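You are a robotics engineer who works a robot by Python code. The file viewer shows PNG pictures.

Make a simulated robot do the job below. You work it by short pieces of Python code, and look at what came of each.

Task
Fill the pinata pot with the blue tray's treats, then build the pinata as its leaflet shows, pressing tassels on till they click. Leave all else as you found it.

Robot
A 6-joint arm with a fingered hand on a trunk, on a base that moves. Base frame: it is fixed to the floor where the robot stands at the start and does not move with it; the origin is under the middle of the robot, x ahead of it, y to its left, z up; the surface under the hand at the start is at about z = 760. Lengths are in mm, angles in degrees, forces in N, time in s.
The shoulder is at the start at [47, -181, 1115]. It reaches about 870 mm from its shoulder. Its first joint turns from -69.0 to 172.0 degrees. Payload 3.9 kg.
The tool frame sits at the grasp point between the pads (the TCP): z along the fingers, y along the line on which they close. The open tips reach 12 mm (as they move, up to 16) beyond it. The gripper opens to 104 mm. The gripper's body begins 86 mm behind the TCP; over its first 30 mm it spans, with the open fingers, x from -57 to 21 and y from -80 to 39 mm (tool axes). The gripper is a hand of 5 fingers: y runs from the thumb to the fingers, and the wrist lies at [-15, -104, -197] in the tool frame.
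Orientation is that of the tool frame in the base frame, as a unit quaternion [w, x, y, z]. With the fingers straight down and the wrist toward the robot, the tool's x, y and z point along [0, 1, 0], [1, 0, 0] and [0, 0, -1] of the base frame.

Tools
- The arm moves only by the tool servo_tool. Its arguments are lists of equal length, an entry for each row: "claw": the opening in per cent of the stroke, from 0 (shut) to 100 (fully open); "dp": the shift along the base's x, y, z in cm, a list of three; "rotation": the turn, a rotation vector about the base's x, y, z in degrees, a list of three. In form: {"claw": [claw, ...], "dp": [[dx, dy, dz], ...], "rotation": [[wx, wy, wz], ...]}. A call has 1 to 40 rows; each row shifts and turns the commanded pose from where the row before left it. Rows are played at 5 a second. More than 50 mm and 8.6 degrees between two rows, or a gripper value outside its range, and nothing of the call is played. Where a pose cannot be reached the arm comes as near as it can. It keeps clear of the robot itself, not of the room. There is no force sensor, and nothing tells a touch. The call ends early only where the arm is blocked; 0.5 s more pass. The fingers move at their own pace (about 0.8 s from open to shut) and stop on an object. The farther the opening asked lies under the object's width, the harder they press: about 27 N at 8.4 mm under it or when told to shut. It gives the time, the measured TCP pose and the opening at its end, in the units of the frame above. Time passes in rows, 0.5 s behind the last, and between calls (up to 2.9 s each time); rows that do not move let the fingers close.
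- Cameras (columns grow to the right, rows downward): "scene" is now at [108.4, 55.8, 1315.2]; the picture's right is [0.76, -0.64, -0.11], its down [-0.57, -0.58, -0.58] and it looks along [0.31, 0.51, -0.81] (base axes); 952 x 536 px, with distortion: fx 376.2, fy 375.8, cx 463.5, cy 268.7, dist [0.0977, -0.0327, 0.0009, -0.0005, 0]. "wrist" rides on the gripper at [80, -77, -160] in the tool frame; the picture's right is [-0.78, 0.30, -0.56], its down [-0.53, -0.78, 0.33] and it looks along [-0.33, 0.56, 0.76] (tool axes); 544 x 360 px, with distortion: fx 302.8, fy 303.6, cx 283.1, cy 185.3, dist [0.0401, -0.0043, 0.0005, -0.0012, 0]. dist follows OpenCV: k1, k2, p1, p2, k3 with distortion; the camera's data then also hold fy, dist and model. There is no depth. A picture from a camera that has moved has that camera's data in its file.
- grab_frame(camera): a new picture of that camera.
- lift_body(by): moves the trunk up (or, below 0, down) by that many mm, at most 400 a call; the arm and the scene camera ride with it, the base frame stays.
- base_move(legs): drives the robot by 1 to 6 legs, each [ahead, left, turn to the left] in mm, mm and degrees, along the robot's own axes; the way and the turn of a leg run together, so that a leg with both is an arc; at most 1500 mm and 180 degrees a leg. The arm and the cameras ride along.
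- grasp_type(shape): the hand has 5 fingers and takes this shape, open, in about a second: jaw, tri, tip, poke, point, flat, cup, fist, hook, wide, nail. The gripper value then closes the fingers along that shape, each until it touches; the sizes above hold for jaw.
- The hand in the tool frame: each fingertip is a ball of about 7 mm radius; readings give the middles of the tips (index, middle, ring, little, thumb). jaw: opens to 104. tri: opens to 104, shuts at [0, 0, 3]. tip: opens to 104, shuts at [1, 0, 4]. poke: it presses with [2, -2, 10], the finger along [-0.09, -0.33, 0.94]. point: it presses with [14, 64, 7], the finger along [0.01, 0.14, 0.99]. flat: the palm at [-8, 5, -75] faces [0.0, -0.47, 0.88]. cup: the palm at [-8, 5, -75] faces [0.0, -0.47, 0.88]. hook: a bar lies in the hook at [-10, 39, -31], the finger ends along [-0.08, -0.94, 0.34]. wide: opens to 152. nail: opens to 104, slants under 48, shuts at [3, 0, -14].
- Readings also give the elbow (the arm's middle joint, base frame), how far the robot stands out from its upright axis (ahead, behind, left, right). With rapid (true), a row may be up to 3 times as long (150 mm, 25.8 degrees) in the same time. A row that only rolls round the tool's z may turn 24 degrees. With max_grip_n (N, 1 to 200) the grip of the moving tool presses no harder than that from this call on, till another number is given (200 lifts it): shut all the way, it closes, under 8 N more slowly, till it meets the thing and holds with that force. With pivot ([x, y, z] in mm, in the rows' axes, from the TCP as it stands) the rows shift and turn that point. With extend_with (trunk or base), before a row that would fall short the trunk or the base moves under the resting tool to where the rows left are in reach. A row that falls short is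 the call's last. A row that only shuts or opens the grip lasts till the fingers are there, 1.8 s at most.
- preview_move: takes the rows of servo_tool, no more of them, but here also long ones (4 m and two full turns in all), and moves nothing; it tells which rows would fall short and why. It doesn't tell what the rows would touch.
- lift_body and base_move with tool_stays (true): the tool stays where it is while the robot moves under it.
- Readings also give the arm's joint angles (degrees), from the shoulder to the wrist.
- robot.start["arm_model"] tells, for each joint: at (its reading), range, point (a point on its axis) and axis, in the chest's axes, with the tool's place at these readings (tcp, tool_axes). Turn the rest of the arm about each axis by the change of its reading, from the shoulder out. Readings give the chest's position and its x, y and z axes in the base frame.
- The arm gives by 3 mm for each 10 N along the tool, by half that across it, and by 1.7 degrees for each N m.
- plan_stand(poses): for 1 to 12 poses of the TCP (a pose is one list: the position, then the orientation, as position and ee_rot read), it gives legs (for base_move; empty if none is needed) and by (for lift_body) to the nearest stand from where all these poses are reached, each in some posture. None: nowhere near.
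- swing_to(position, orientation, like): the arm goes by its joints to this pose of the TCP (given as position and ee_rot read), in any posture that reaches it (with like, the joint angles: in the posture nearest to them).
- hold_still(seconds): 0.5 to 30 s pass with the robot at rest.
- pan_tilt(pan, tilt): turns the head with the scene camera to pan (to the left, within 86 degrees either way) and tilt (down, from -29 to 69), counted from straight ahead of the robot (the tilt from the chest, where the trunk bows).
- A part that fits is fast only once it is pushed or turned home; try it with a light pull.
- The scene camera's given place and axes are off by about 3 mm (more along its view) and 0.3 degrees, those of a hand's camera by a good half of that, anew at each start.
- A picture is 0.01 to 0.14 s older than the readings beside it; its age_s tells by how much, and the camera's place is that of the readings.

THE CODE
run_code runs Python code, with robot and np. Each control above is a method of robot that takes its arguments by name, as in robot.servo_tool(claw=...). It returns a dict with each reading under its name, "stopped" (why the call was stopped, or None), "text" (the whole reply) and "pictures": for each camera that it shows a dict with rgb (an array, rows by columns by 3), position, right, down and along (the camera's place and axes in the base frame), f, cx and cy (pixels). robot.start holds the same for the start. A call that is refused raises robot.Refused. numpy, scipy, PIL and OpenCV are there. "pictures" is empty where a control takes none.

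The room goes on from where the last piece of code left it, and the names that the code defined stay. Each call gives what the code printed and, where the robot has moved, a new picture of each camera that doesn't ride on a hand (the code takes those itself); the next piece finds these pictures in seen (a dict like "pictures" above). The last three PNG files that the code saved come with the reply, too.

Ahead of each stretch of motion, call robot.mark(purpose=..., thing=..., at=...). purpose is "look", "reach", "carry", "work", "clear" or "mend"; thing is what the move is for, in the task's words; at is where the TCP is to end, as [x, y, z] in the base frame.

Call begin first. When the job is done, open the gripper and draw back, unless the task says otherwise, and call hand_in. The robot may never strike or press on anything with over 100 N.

Request:
begin()

```text
The code runs in /workdir/runs/start0.
time_s: 0.0
position: [479.7, -313.6, 939.2]
ee_rot: [0.0, 0.707, 0.707, 0.0]
grip_width: 103.3
shape: jaw
fingertips: [[6.0, 58.1, 3.0], [-10.9, 58.5, 4.2], [-28.5, 60.1, 0.1], [-42.7, 56.1, -19.1], [-0.4, -59.1, 2.3]]
joint angles: [34.4, 34.5, 0.0, 130.9, 37.0, -112.9, 23.6]
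elbow: [193.6, -369.2, 881.5]
trunk travel left (down, up): [-225.0, 232.0]
robot x, y, heading: [-0.3, -1.4, -0.3]
stands out: [556.0, 284.0, 284.0, 447.0]
chest position: [9.2, -3.6, 1118.8]
chest axes: [[0.9897, 0.0004, -0.1429], [0.0, 1.0, 0.003], [0.1429, -0.003, 0.9897]]
head pan, tilt: [50.1, 49.1]
at 0 s; pictures: scene
```

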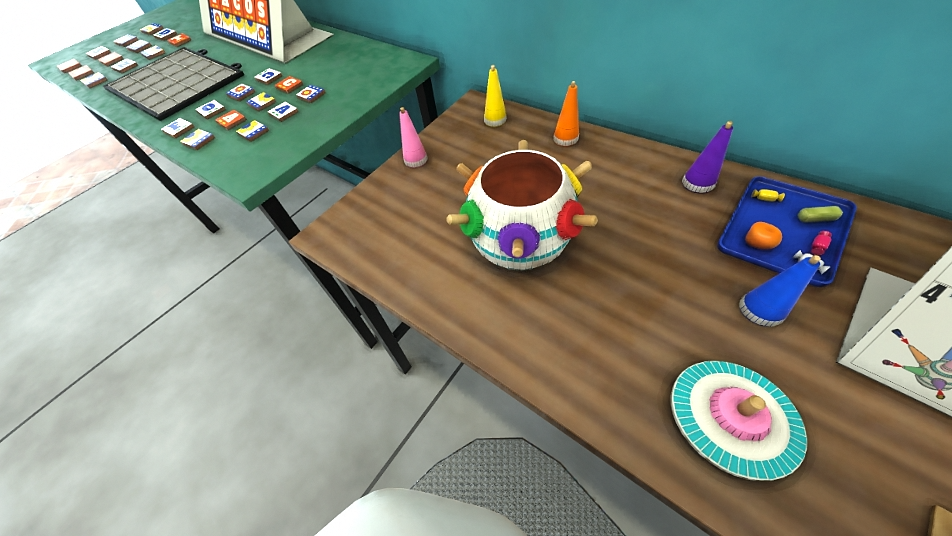

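```python
import json
s=robot.start
for k,v in s.items():
    if k!='pictures': print(k, v)
for k,v in s['pictures'].items():
    print(k,{a:b for a,b in v.items() if a!='rgb'})
from PIL import Image
r=robot.grab_frame(camera='wrist')
print(r['text'])
for k,v in r['pictures'].items():
    print(k,{a:b for a,b in v.items() if a!='rgb'})
    Image.fromarray(v['rgb']).save('w0.png')
print([m for m in dir(robot) if not m.startswith('_')])
```

```text
stopped None
text time_s: 0.0
position: [479.7, -313.6, 939.2]
ee_rot: [0.0, 0.707, 0.707, 0.0]
grip_width: 103.3
shape: jaw
fingertips: [[6.0, 58.1, 3.0], [-10.9, 58.5, 4.2], [-28.5, 60.1, 0.1], [-42.7, 56.1, -19.1], [-0.4, -59.1, 2.3]]
joint angles: [34.4, 34.5, 0.0, 130.9, 37.0, -112.9, 23.6]
elbow: [193.6, -369.2, 881.5]
trunk travel left (down, up): [-225.0, 232.0]
robot x, y, heading: [-0.3, -1.4, -0.3]
stands out: [556.0, 284.0, 284.0, 447.0]
chest position: [9.2, -3.6, 1118.8]
chest axes: [[0.9897, 0.0004, -0.1429], [0.0, 1.0, 0.003], [0.1429, -0.003, 0.9897]]
head pan, tilt: [50.1, 49.1]
time_s 0.0
position [479.7, -313.6, 939.2]
ee_rot [0.0, 0.707, 0.707, 0.0]
grip_width 103.3
shape jaw
fingertips [[6.0, 58.1, 3.0], [-10.9, 58.5, 4.2], [-28.5, 60.1, 0.1], [-42.7, 56.1, -19.1], [-0.4, -59.1, 2.3]]
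joint angles [34.4, 34.5, 0.0, 130.9, 37.0, -112.9, 23.6]
elbow [193.6, -369.2, 881.5]
trunk travel left (down, up) [-225.0, 232.0]
robot x, y, heading [-0.3, -1.4, -0.3]
stands out [556.0, 284.0, 284.0, 447.0]
chest position [9.2, -3.6, 1118.8]
chest axes [[0.9897, 0.0004, -0.1429], [0.0, 1.0, 0.003], [0.1429, -0.003, 0.9897]]
head pan, tilt [50.1, 49.1]
arm_model {'at': [34.39, 34.52, 0.0, 130.85, 36.99, -112.89, 23.57], 'range': [[-66.0, 170.0], [-23.0, 147.0], [0.0, 0.0], [2.0, 144.0], [-164.0, 164.0], [-115.0, 115.0], [-172.0, 172.0]], 'point': [[38.0, -108.3, 1.2], [38.0, -178.0, 1.4], [84.3, -234.4, -65.9], [216.9, -366.2, -205.9], [274.4, -342.8, -125.6], [357.4, -322.5, 71.8], [396.4, -322.7, 33.1]], 'axis': [[-0.0004, -1.0, 0.003], [-0.8243, -0.0013, -0.5661], [0.0, 0.0, 0.0], [-0.3212, -0.8224, 0.4695], [0.3186, 0.3731, 0.8714], [0.2801, -0.9153, 0.2895], [0.7104, -0.0052, -0.7038]], 'slides': [False, False, False, False, False, False, False], 'tcp': [489.1, -308.7, -108.5], 'tool_axes': [[0.0014, 1.0, -0.006], [0.9896, -0.0005, 0.1437], [0.1437, -0.0061, -0.9896]]}
scene {'position': array([ 108.4,   55.8, 1315.2]), 'right': array([ 0.7597, -0.6406, -0.1116]), 'down': array([-0.5729, -0.5783, -0.5808]), 'along': array([ 0.3075,  0.5052, -0.8063]), 'f': 376.2, 'cx': 463.5, 'cy': 268.7, 'fy': 375.8, 'dist': array([ 0.0977, -0.0327,  0.0009, -0.0005,  0.    ]), 'model': 'radial', 'age_s': 0.125}
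wrist {'position': array([ 400.2, -234.1, 1097.2]), 'right': array([ 0.2964, -0.7753,  0.5577]), 'down': array([-0.777 , -0.5353, -0.3312]), 'along': array([ 0.5554, -0.3353, -0.7611]), 'f': 302.8, 'cx': 283.1, 'cy': 185.3, 'fy': 303.6, 'dist': array([ 0.0401, -0.0043,  0.0005, -0.0012,  0.    ]), 'model': 'radial', 'age_s': 0.128}
taken
wrist {'position': array([ 400.2, -234.1, 1097.2]), 'right': array([ 0.2964, -0.7753,  0.5577]), 'down': array([-0.777 , -0.5353, -0.3312]), 'along': array([ 0.5554, -0.3353, -0.7611]), 'f': 302.8, 'cx': 283.1, 'cy': 185.3, 'fy': 303.6, 'dist': array([ 0.0401, -0.0043,  0.0005, -0.0012,  0.    ]), 'model': 'radial', 'age_s': 0.128}
['Refused', 'start']
at 0 s; pictures: w0.png
```

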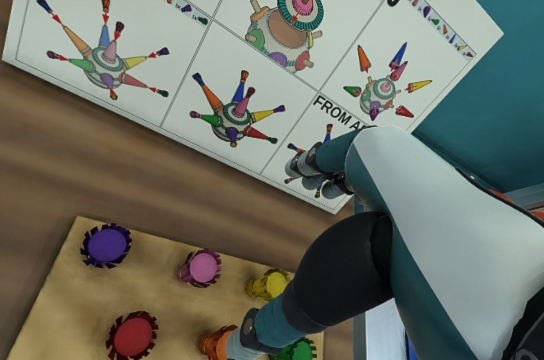

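```python
import cv2, pickle
P0=s['pictures']['scene']; W0=r['pictures']['wrist']
def save(p,name,scale=1,crop=None):
    im=p['rgb'] if isinstance(p,dict) else p
    if crop: im=im[crop[1]:crop[3],crop[0]:crop[2]]
    im=cv2.resize(im,None,fx=scale,fy=scale,interpolation=cv2.INTER_CUBIC)
    Image.fromarray(im).save(name)
robot.mark(purpose='look',thing='leaflet and tassels',at=[479.7,-313.6,939.2])
r=robot.pan_tilt(pan=-12,tilt=42)
print(r['text'])
P1=r['pictures']['scene'] if 'scene' in r['pictures'] else robot.grab_frame(camera='scene')['pictures']['scene']
print({a:b for a,b in P1.items() if a!='rgb'})
save(P1,'a.png',2)
```

```text
time_s: 1.7
position: [481.1, -314.1, 938.8]
ee_rot: [-0.001, 0.707, 0.707, 0.0]
grip_width: 103.3
shape: jaw
fingertips: [[6.0, 58.1, 3.0], [-10.9, 58.5, 4.2], [-28.5, 60.1, 0.1], [-42.7, 56.1, -19.1], [-0.4, -59.1, 2.3]]
joint angles: [34.6, 34.4, 0.0, 130.7, 37.0, -113.0, 23.5]
elbow: [195.6, -369.1, 881.7]
trunk travel left (down, up): [-225.0, 232.0]
robot x, y, heading: [-0.3, -1.4, -0.3]
stands out: [556.0, 284.0, 284.0, 446.0]
chest position: [9.2, -3.7, 1118.8]
chest axes: [[0.9897, 0.0004, -0.1429], [0.0, 1.0, 0.003], [0.1429, -0.003, 0.9897]]
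head pan, tilt: [-12.0, 42.0]
{'position': array([ 141.5,  -21.5, 1320.4]), 'right': array([-0.2064, -0.9781,  0.0268]), 'down': array([-0.7534,  0.1413, -0.6422]), 'along': array([ 0.6243, -0.1527, -0.7661]), 'f': 376.2, 'cx': 463.5, 'cy': 268.7, 'fy': 375.8, 'dist': array([ 0.0977, -0.0327,  0.0009, -0.0005,  0.    ]), 'model': 'radial', 'age_s': 0.115}
at 2 s; pictures: scene, a.png
```

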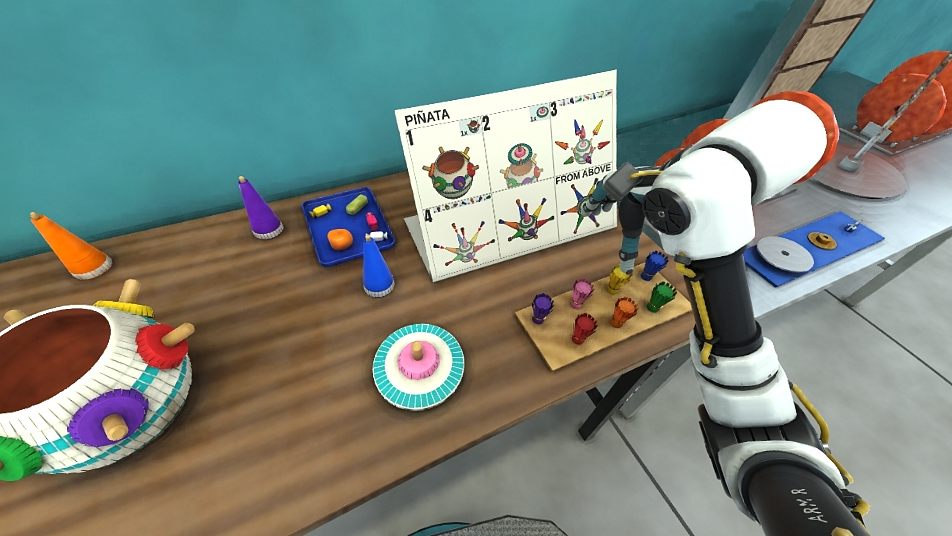

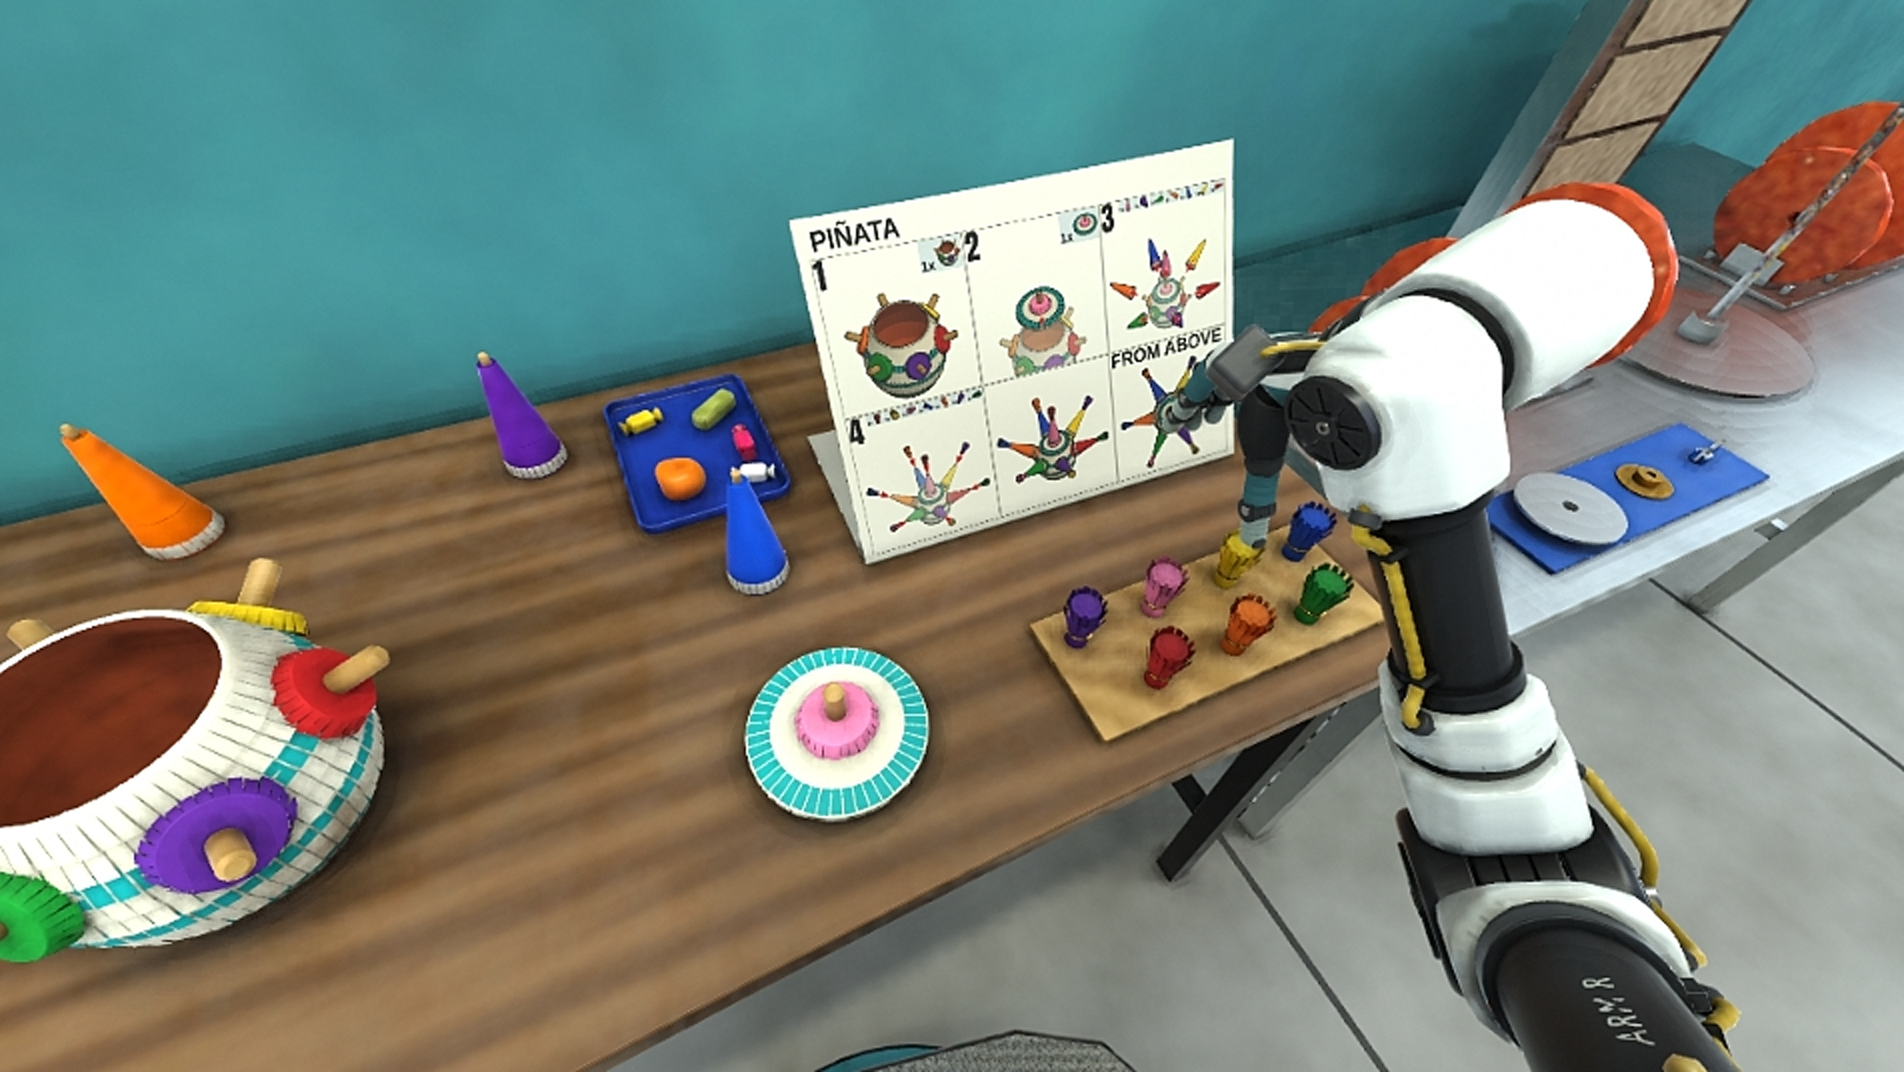

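```python
save(P1,'a.png',6,(390,60,630,290))
save(W0,'b.png',3)
save(P0,'c.png',4,(380,50,640,290))
```

```text
at 2 s; pictures: a.png, b.png, c.png
```

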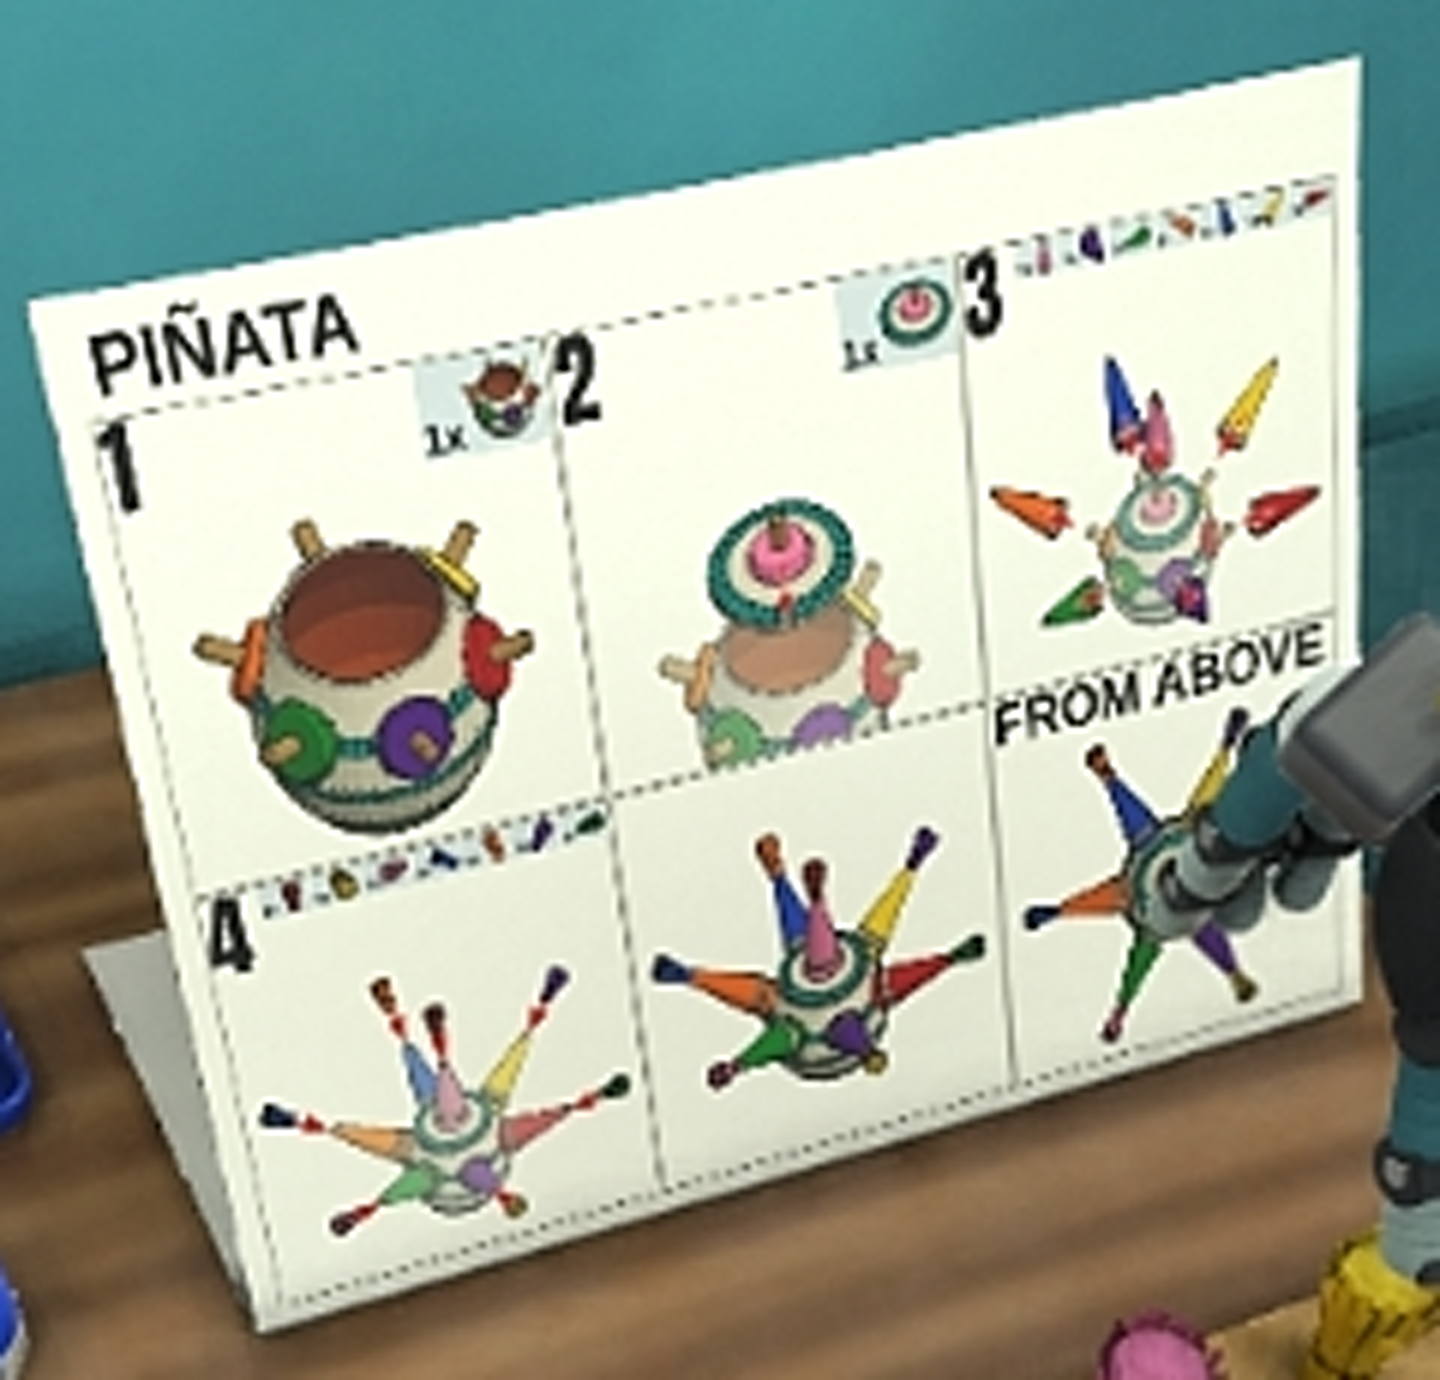

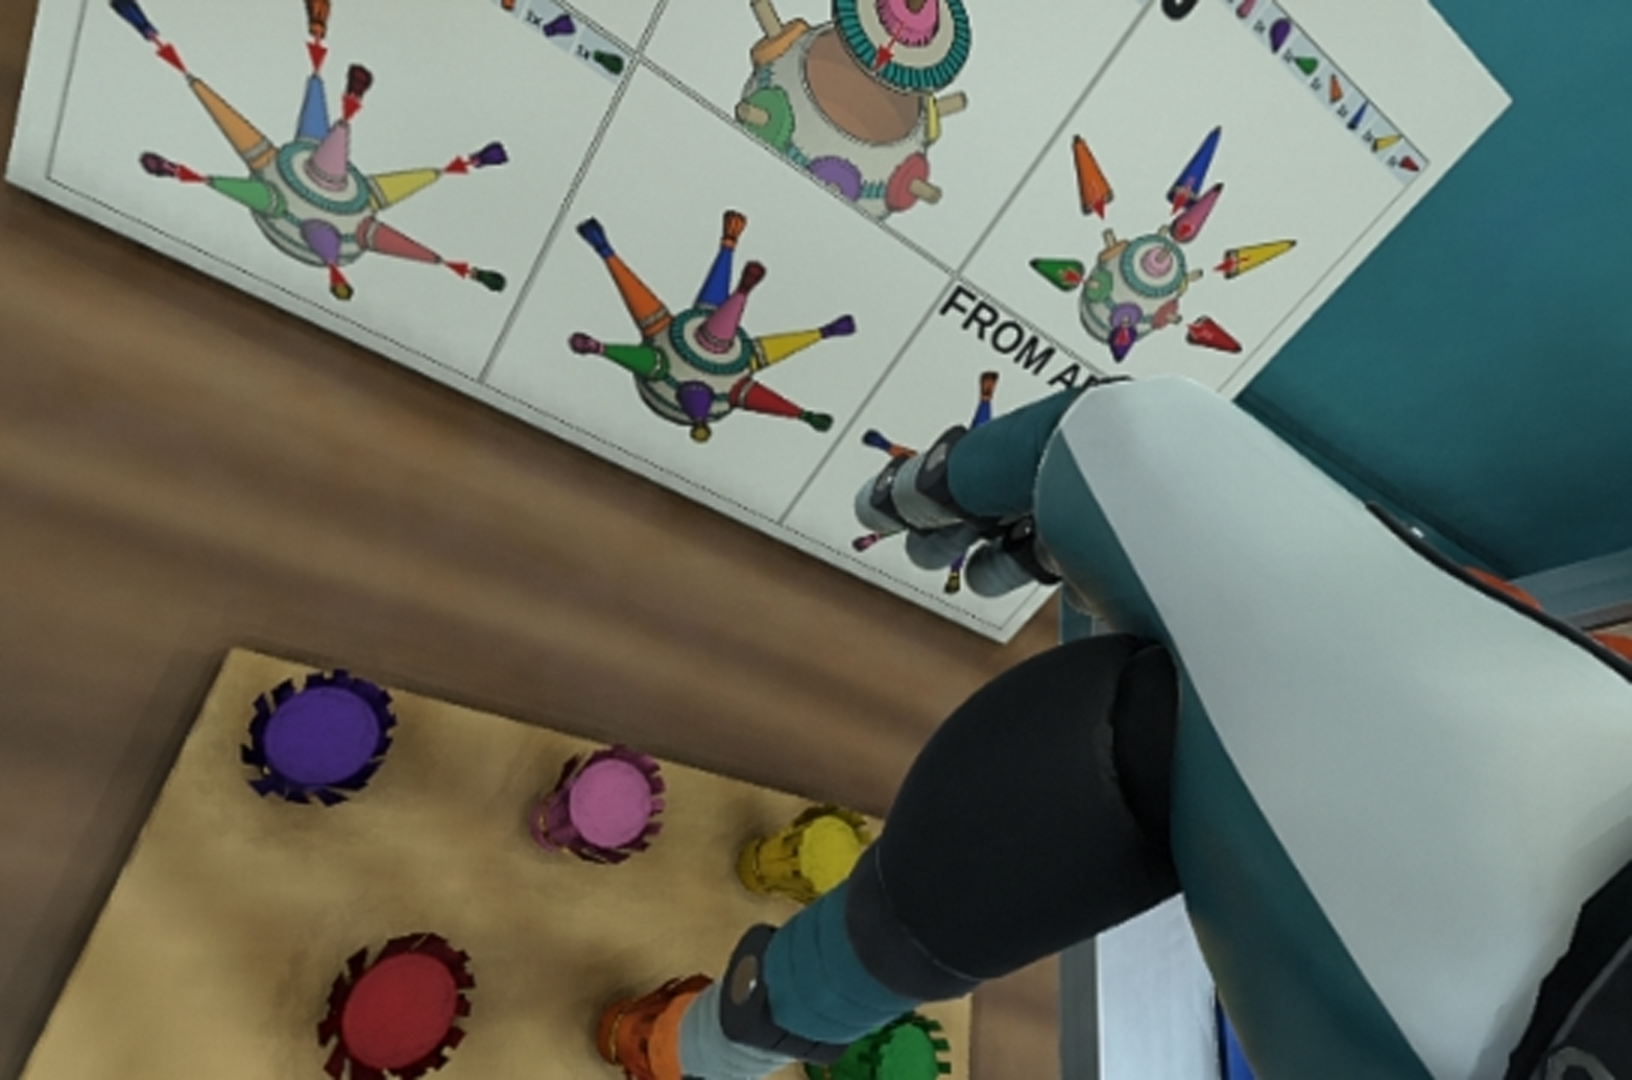

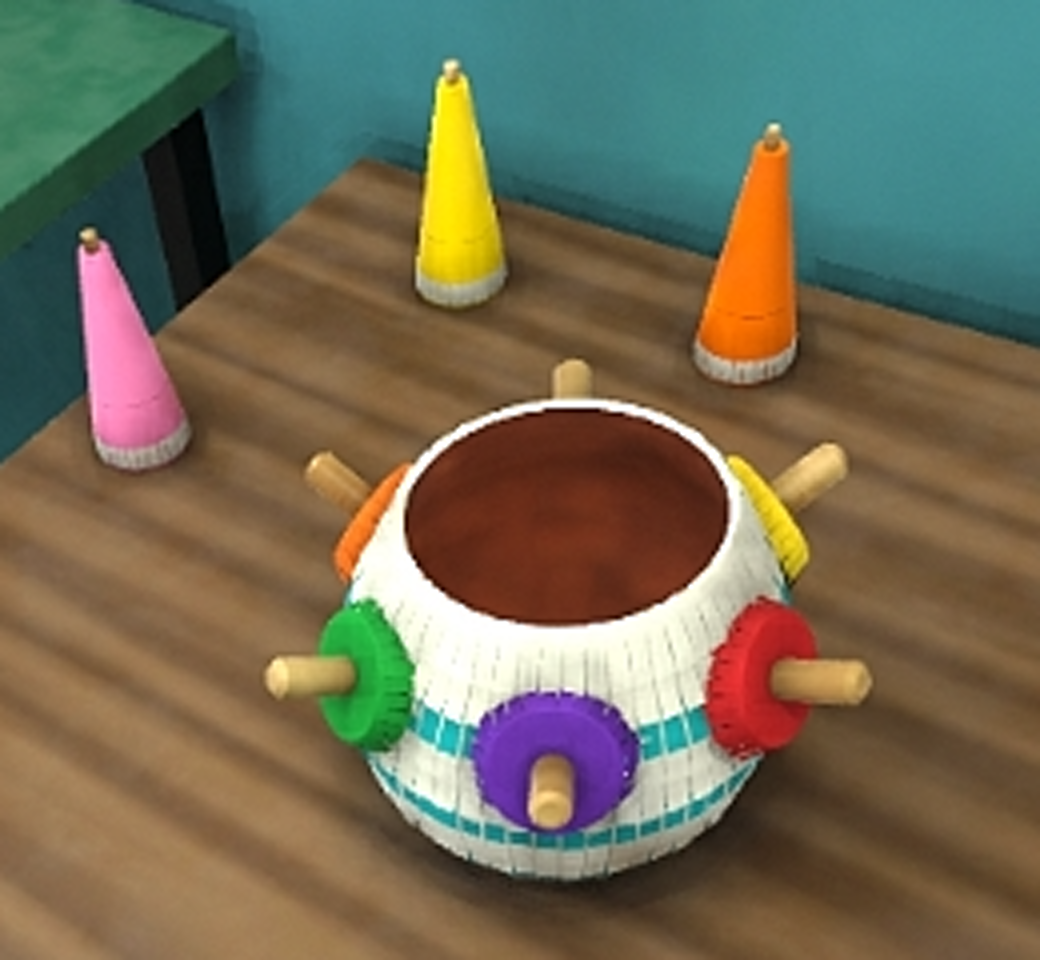

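```python
from scipy.spatial.transform import Rotation as Rot
from scipy.optimize import least_squares
np.set_printoptions(precision=1,suppress=True,linewidth=150)
def Kof(p): return np.array([[p['f'],0,p['cx']],[0,p.get('fy',p['f']),p['cy']],[0,0,1.]])
def Rof(p):
    M=np.array([p['right'],p['down'],p['along']],float); u,_,vt=np.linalg.svd(M); return u@vt
def ray(p,uv):
    n=cv2.undistortPointsIter(np.array(uv,float).reshape(-1,1,2),Kof(p),np.array(p['dist'],float),None,None,(cv2.TERM_CRITERIA_COUNT|cv2.TERM_CRITERIA_EPS,50,1e-9)).reshape(-1,2)
    d=np.c_[n,np.ones(len(n))]@Rof(p); d/=np.linalg.norm(d,axis=1)[:,None]
    return d[0] if np.ndim(uv)==1 else d
def onz(p,uv,z):
    d=ray(p,uv); o=np.array(p['position'],float)
    t=(z-o[2])/d[...,2]; return o+d*np.asarray(t)[...,None]
def proj(p,X):
    X=np.asarray(X,float); Xc=(X.reshape(-1,3)-p['position'])@Rof(p).T
    x=Xc[:,0]/Xc[:,2]; y=Xc[:,1]/Xc[:,2]; k1,k2,p1,p2,k3=p['dist']; r2=x*x+y*y
    g=1+k1*r2+k2*r2*r2+k3*r2**3
    xd=x*g+2*p1*x*y+p2*(r2+2*x*x); yd=y*g+p1*(r2+2*y*y)+2*p2*x*y
    uv=np.c_[xd*p['f']+p['cx'],yd*p.get('fy',p['f'])+p['cy']]
    return uv[0] if X.ndim==1 else uv
def tri(obs):
    A=np.zeros((3,3));b=np.zeros(3)
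    for p,uv in obs:
        d=ray(p,uv);M=np.eye(3)-np.outer(d,d);A+=M;b+=M@p['position']
    X=np.linalg.solve(A,b); return X,[np.round(proj(p,X)-uv,1) for p,uv in obs]
def ortho(p,z,x0,x1,y0,y1,res=1.0):
    xs=np.arange(x1,x0,-res); ys=np.arange(y1,y0,-res)
    X,Y=np.meshgrid(xs,ys,indexing='ij'); pts=np.c_[X.ravel(),Y.ravel(),np.full(X.size,z)]
    uv=proj(p,pts); Xc=(pts-p['position'])@Rof(p).T
    bad=(Xc[:,2]<=0)|((Xc[:,0]**2+Xc[:,1]**2)/Xc[:,2]**2>2.3); uv[bad]=-100
    return cv2.remap(p['rgb'],uv[:,0].reshape(X.shape).astype('f4'),uv[:,1].reshape(X.shape).astype('f4'),cv2.INTER_CUBIC)
def grid(im,x1,y1,res,step=100):
    im=im.copy()
    for x in range(int(x1//step*step),int(x1-im.shape[0]*res),-step):
        v=int((x1-x)/res); cv2.line(im,(0,v),(im.shape[1],v),(255,255,255),1); cv2.putText(im,str(x),(2,v-2),0,.45,(255,255,0),1)
    for y in range(int(y1//step*step),int(y1-im.shape[1]*res),-step):
        u=int((y1-y)/res); cv2.line(im,(u,0),(u,im.shape[0]),(255,255,255),1); cv2.putText(im,str(y),(u+2,12),0,.45,(255,255,0),1)
    return im
save(grid(ortho(P0,760,100,1000,-600,1000),1000,1000,1),'a.png')
save(grid(ortho(P1,760,100,1000,-800,800),1000,800,1),'b.png')
```

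```text
at 2 s; pictures: a.png, b.png
```

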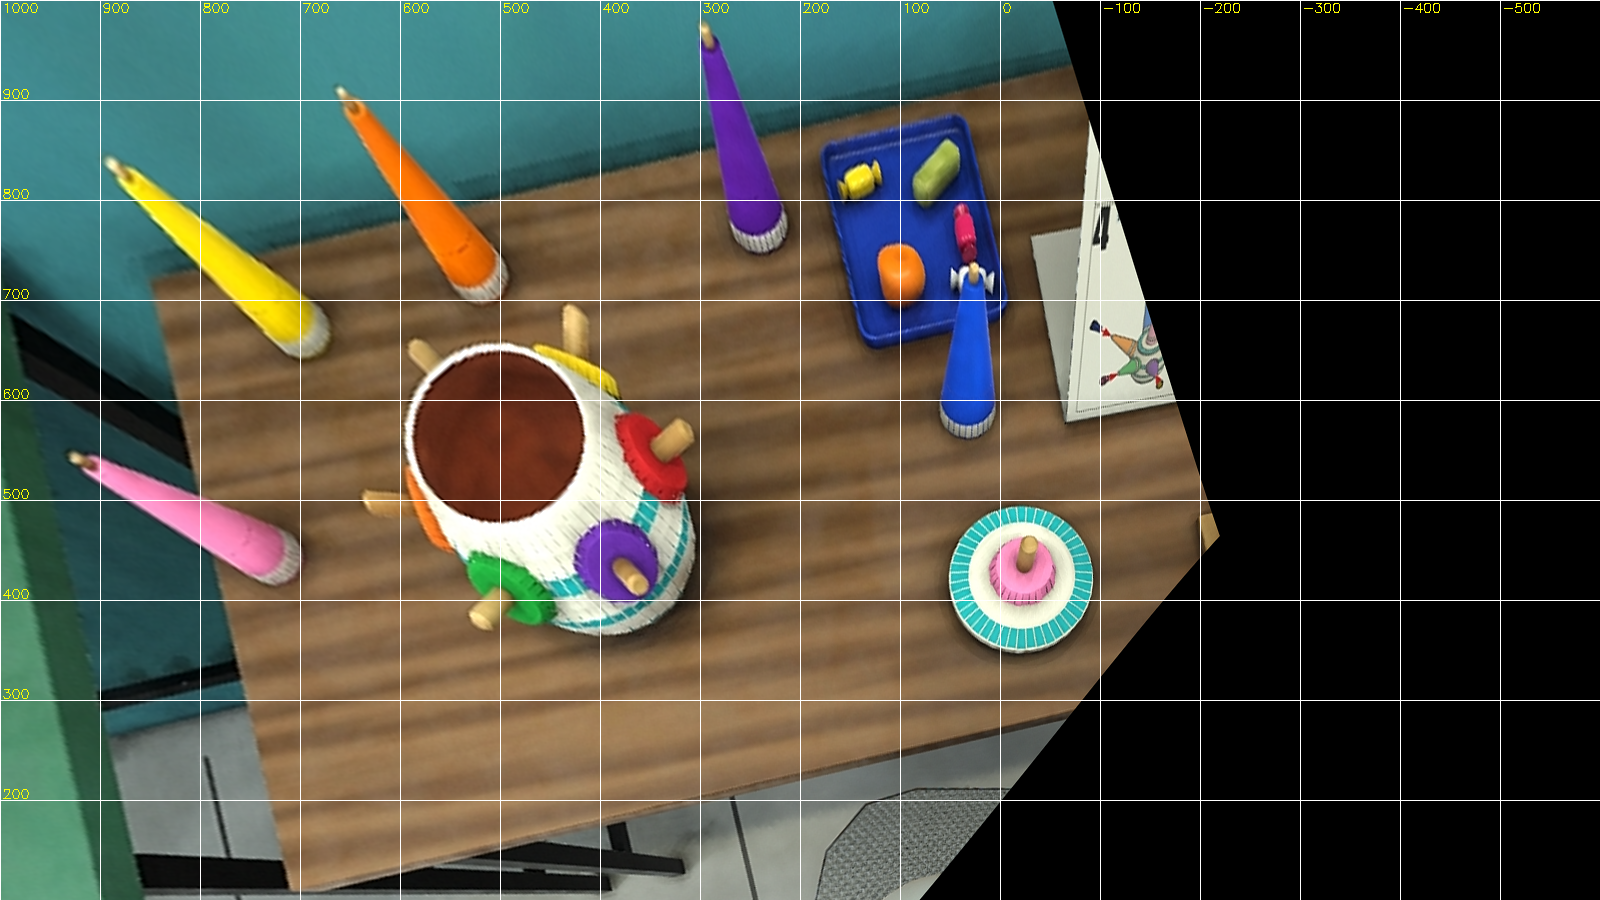

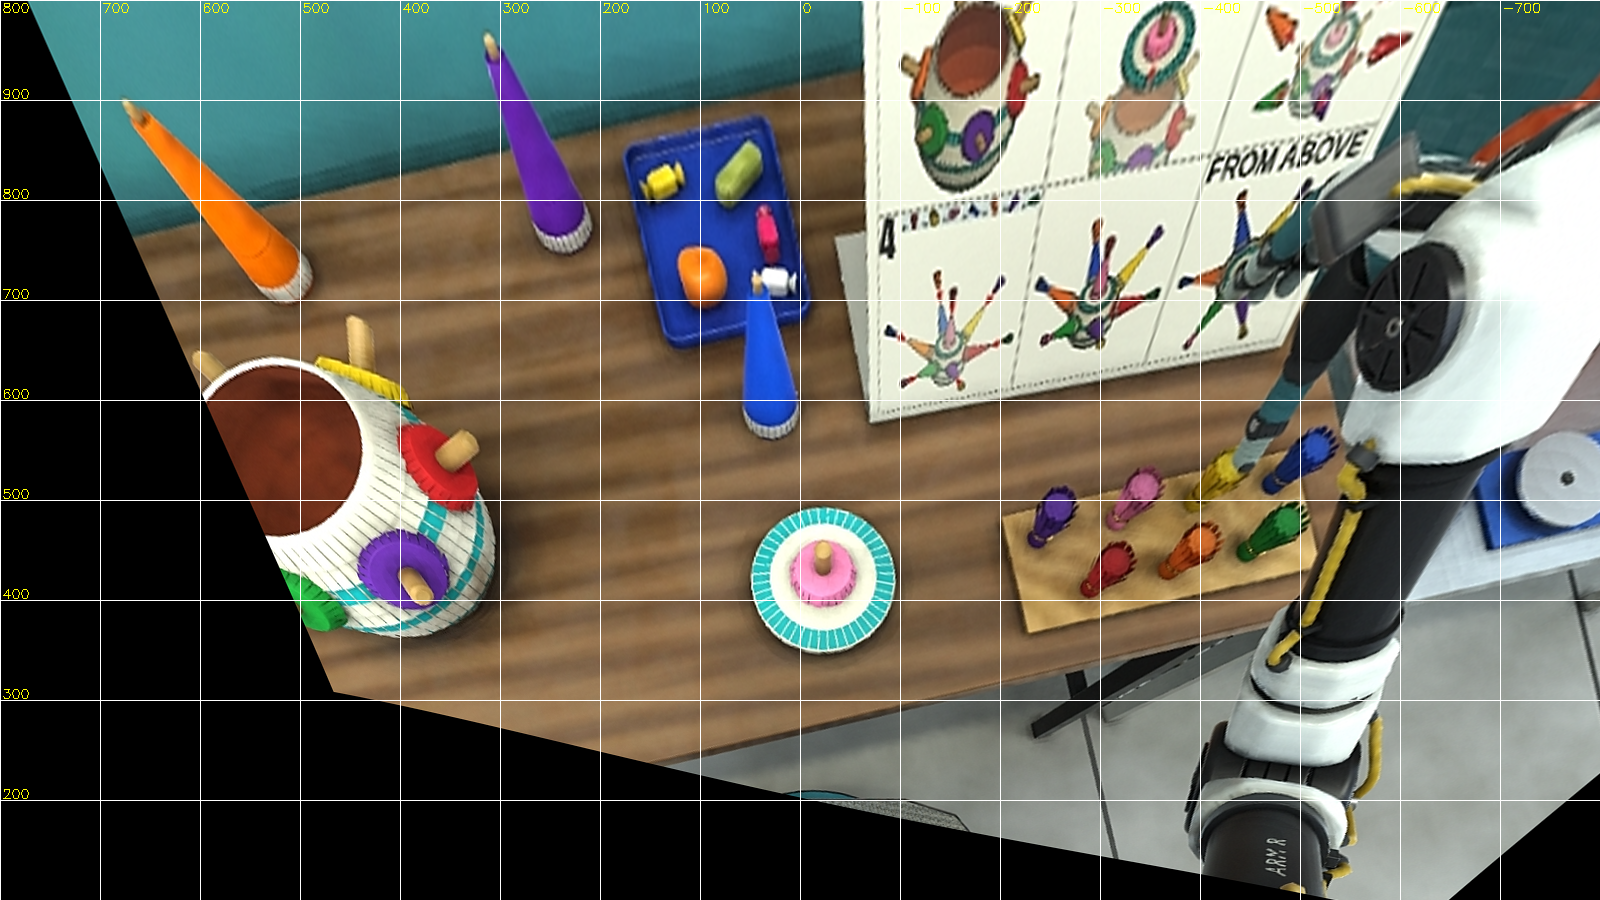

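```python
def scene(): return robot.grab_frame(camera='scene')['pictures']['scene']
def wrist(): return robot.grab_frame(camera='wrist')['pictures']['wrist']
robot.mark(purpose='look',thing='red and green cones',at=[481,-314,939])
r=robot.pan_tilt(pan=-75,tilt=25); P2=scene()
save(P2,'a.png',2)
```

```text
at 3 s; pictures: scene, a.png
```

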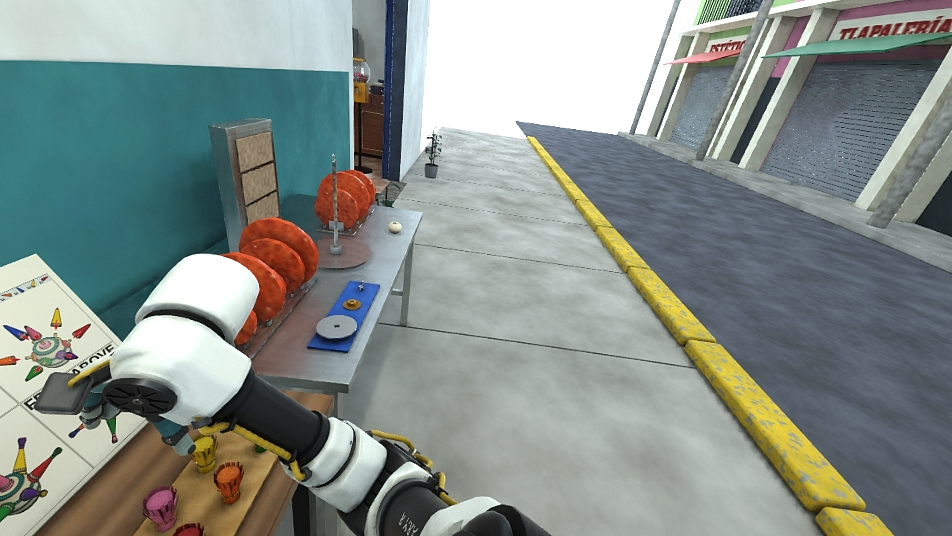

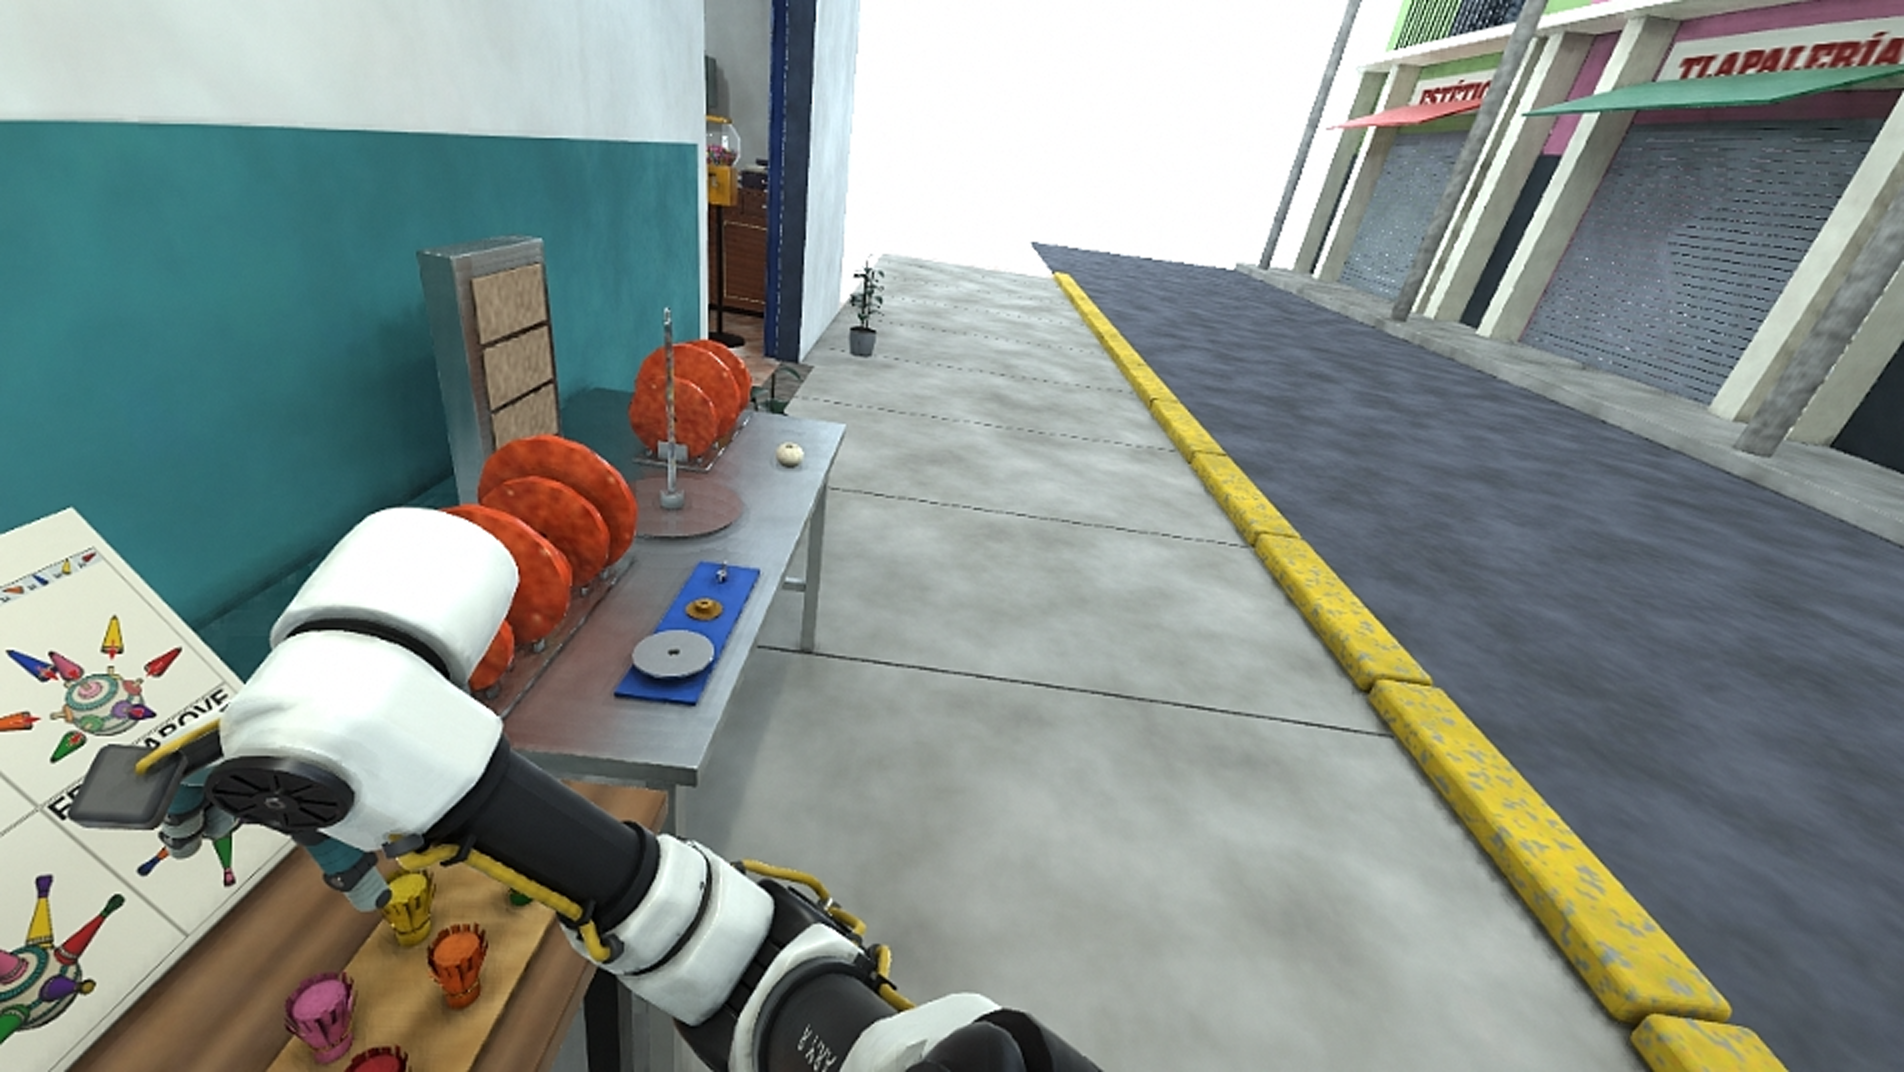

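```python
r=robot.pan_tilt(pan=70,tilt=22); P3=scene()
save(P3,'a.png',2)
```

```text
at 6 s; pictures: scene, a.png
```

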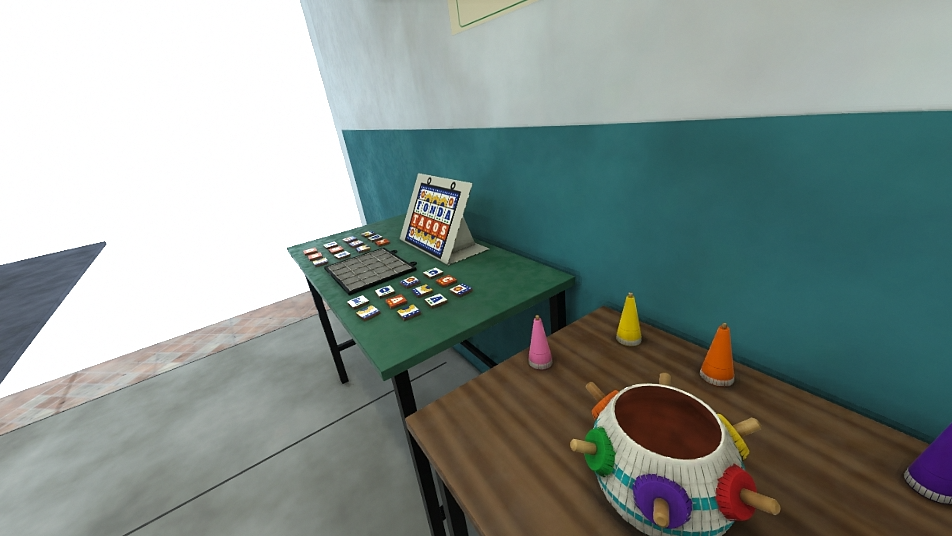

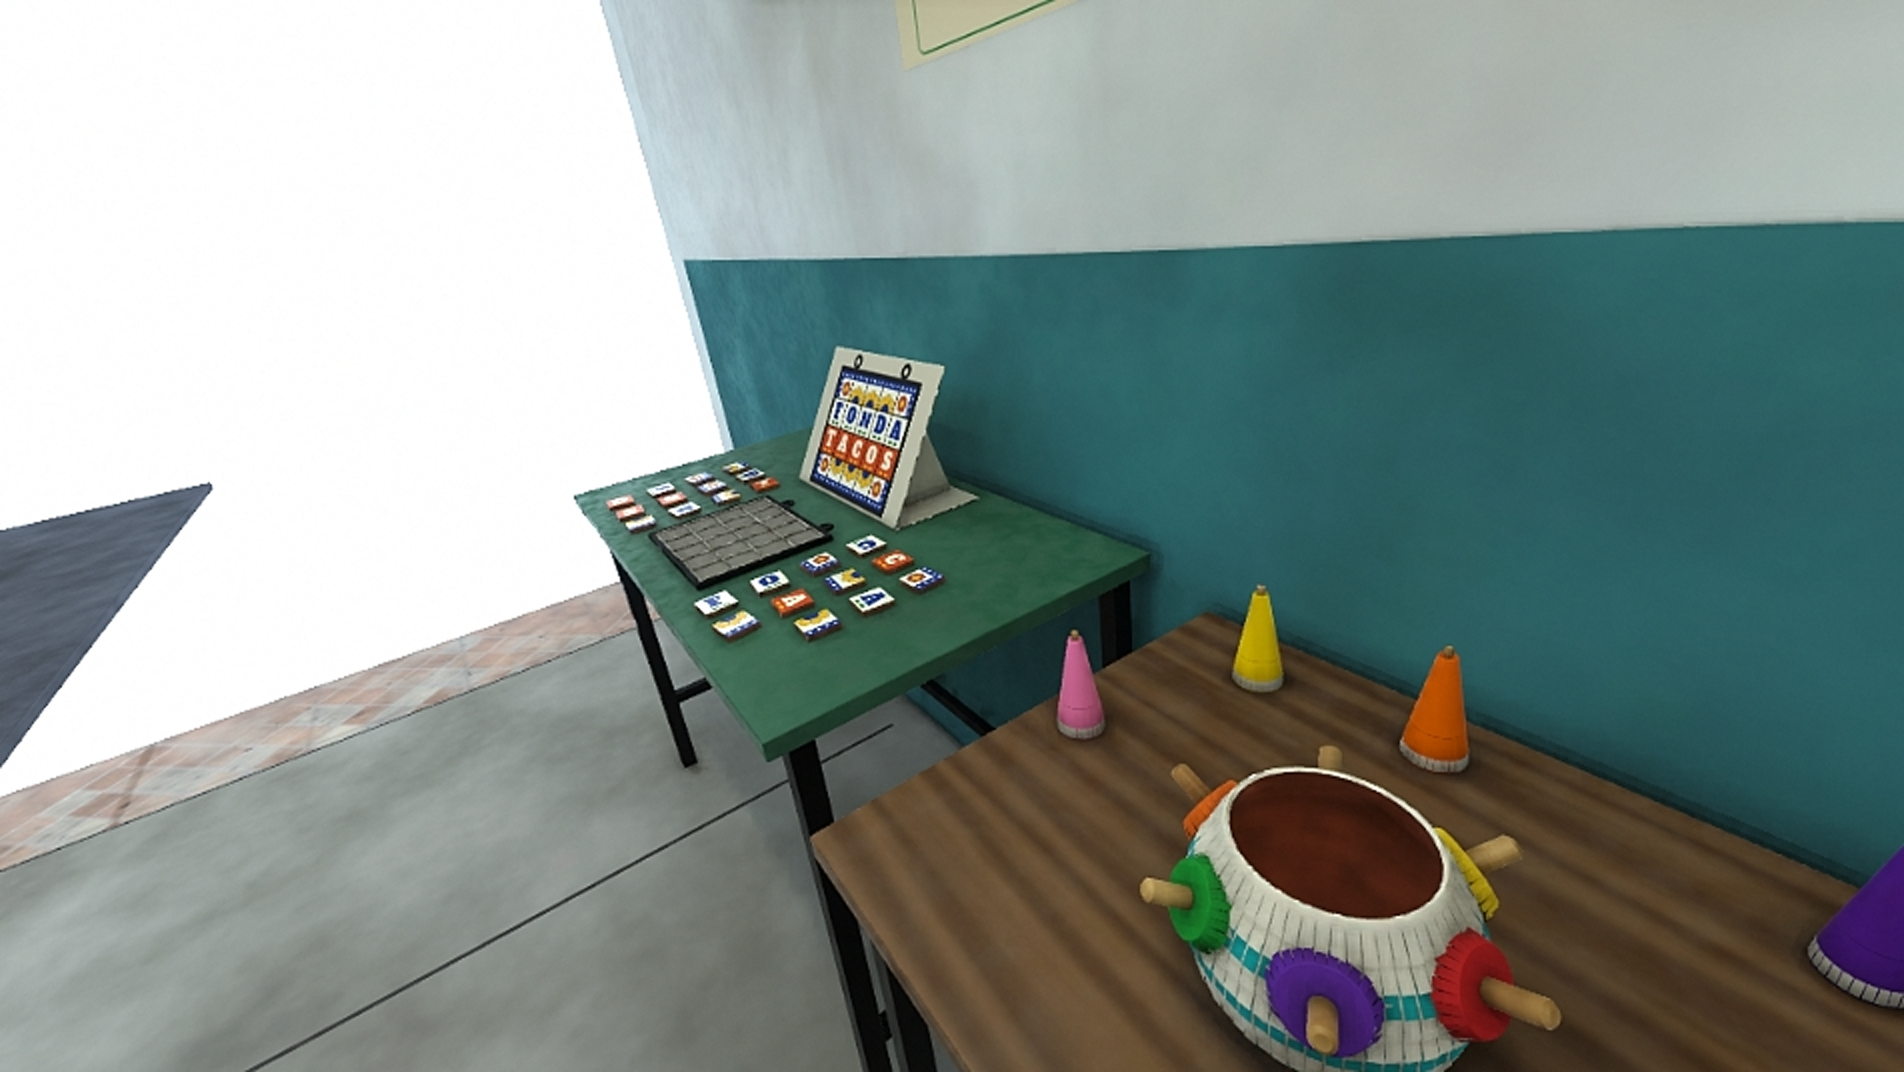

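```python
AM=s['arm_model']
JP=np.array(AM['point']);JA=np.array(AM['axis']);J0=np.array(AM['at']);JR=np.array(AM['range'])
T0=np.array(AM['tcp']);A0=np.array(AM['tool_axes']).T
def rv(v):
    return cv2.Rodrigues(np.asarray(v,float))[0]
def fk_chest(q,pts=False):
    R=np.eye(3);t=np.zeros(3);out=[]
    for i in range(7):
        out.append(R@JP[i]+t)
        if i==2: continue
        Ri=rv(JA[i]/np.linalg.norm(JA[i])*np.radians(q[i]-J0[i]))
        t=t+R@(JP[i]-Ri@JP[i]);R=R@Ri
    if pts: return R@T0+t,R@A0,np.array(out)
    return R@T0+t,R@A0
def chest(r): return np.array(r['chest position']),np.array(r['chest axes']).T
def q2R(q): return Rot.from_quat([q[1],q[2],q[3],q[0]]).as_matrix()
def R2q(R):
    q=Rot.from_matrix(R).as_quat(); return [float(q[3]),float(q[0]),float(q[1]),float(q[2])]
c,C=chest(r); p,R,pts=fk_chest(r['joint angles'],True)
print(c+C@p, r['position']); print(np.round(C@R,3)); print(c+pts@C.T)
c,C=chest(s); p,R,pts=fk_chest(s['joint angles'],True); print(c+C@p,s['position'])
print(r['text'])
save(P0,'a.png',6,(660,100,880,340))
save(P1,'b.png',6,(490,230,720,380))
save(P1,'c.png',5,(0,260,220,490))
```

```text
[ 477.4 -311.7  940.9] [480.3, -314.9, 939.0]
[[ 0.  1. -0.]
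 [ 1. -0. -0.]
 [-0. -0. -1.]]
[[  47.  -112.  1114.2]
 [  47.  -181.7 1114.2]
 [  83.1 -238.1 1041. ]
 [ 194.2 -370.1  883.5]
 [ 262.6 -346.7  954.8]
 [ 373.1 -326.5 1138.2]
 [ 406.1 -326.5 1094.3]]
[ 477.7 -311.5  940.8] [479.7, -313.6, 939.2]
time_s: 6.1
position: [480.3, -314.9, 939.0]
ee_rot: [-0.001, 0.707, 0.707, 0.0]
grip_width: 103.3
shape: jaw
fingertips: [[6.0, 58.1, 3.0], [-10.9, 58.5, 4.2], [-28.5, 60.1, 0.1], [-42.7, 56.1, -19.1], [-0.4, -59.1, 2.3]]
joint angles: [34.4, 34.7, 0.0, 130.9, 37.3, -112.9, 23.8]
elbow: [196.9, -370.5, 881.7]
trunk travel left (down, up): [-225.0, 232.0]
robot x, y, heading: [-0.3, -1.4, -0.3]
stands out: [555.0, 284.0, 284.0, 448.0]
chest position: [9.2, -3.7, 1118.8]
chest axes: [[0.9897, 0.0004, -0.1429], [0.0, 1.0, 0.003], [0.1429, -0.003, 0.9897]]
head pan, tilt: [69.9, 22.0]
at 6 s; pictures: a.png, b.png, c.png
```

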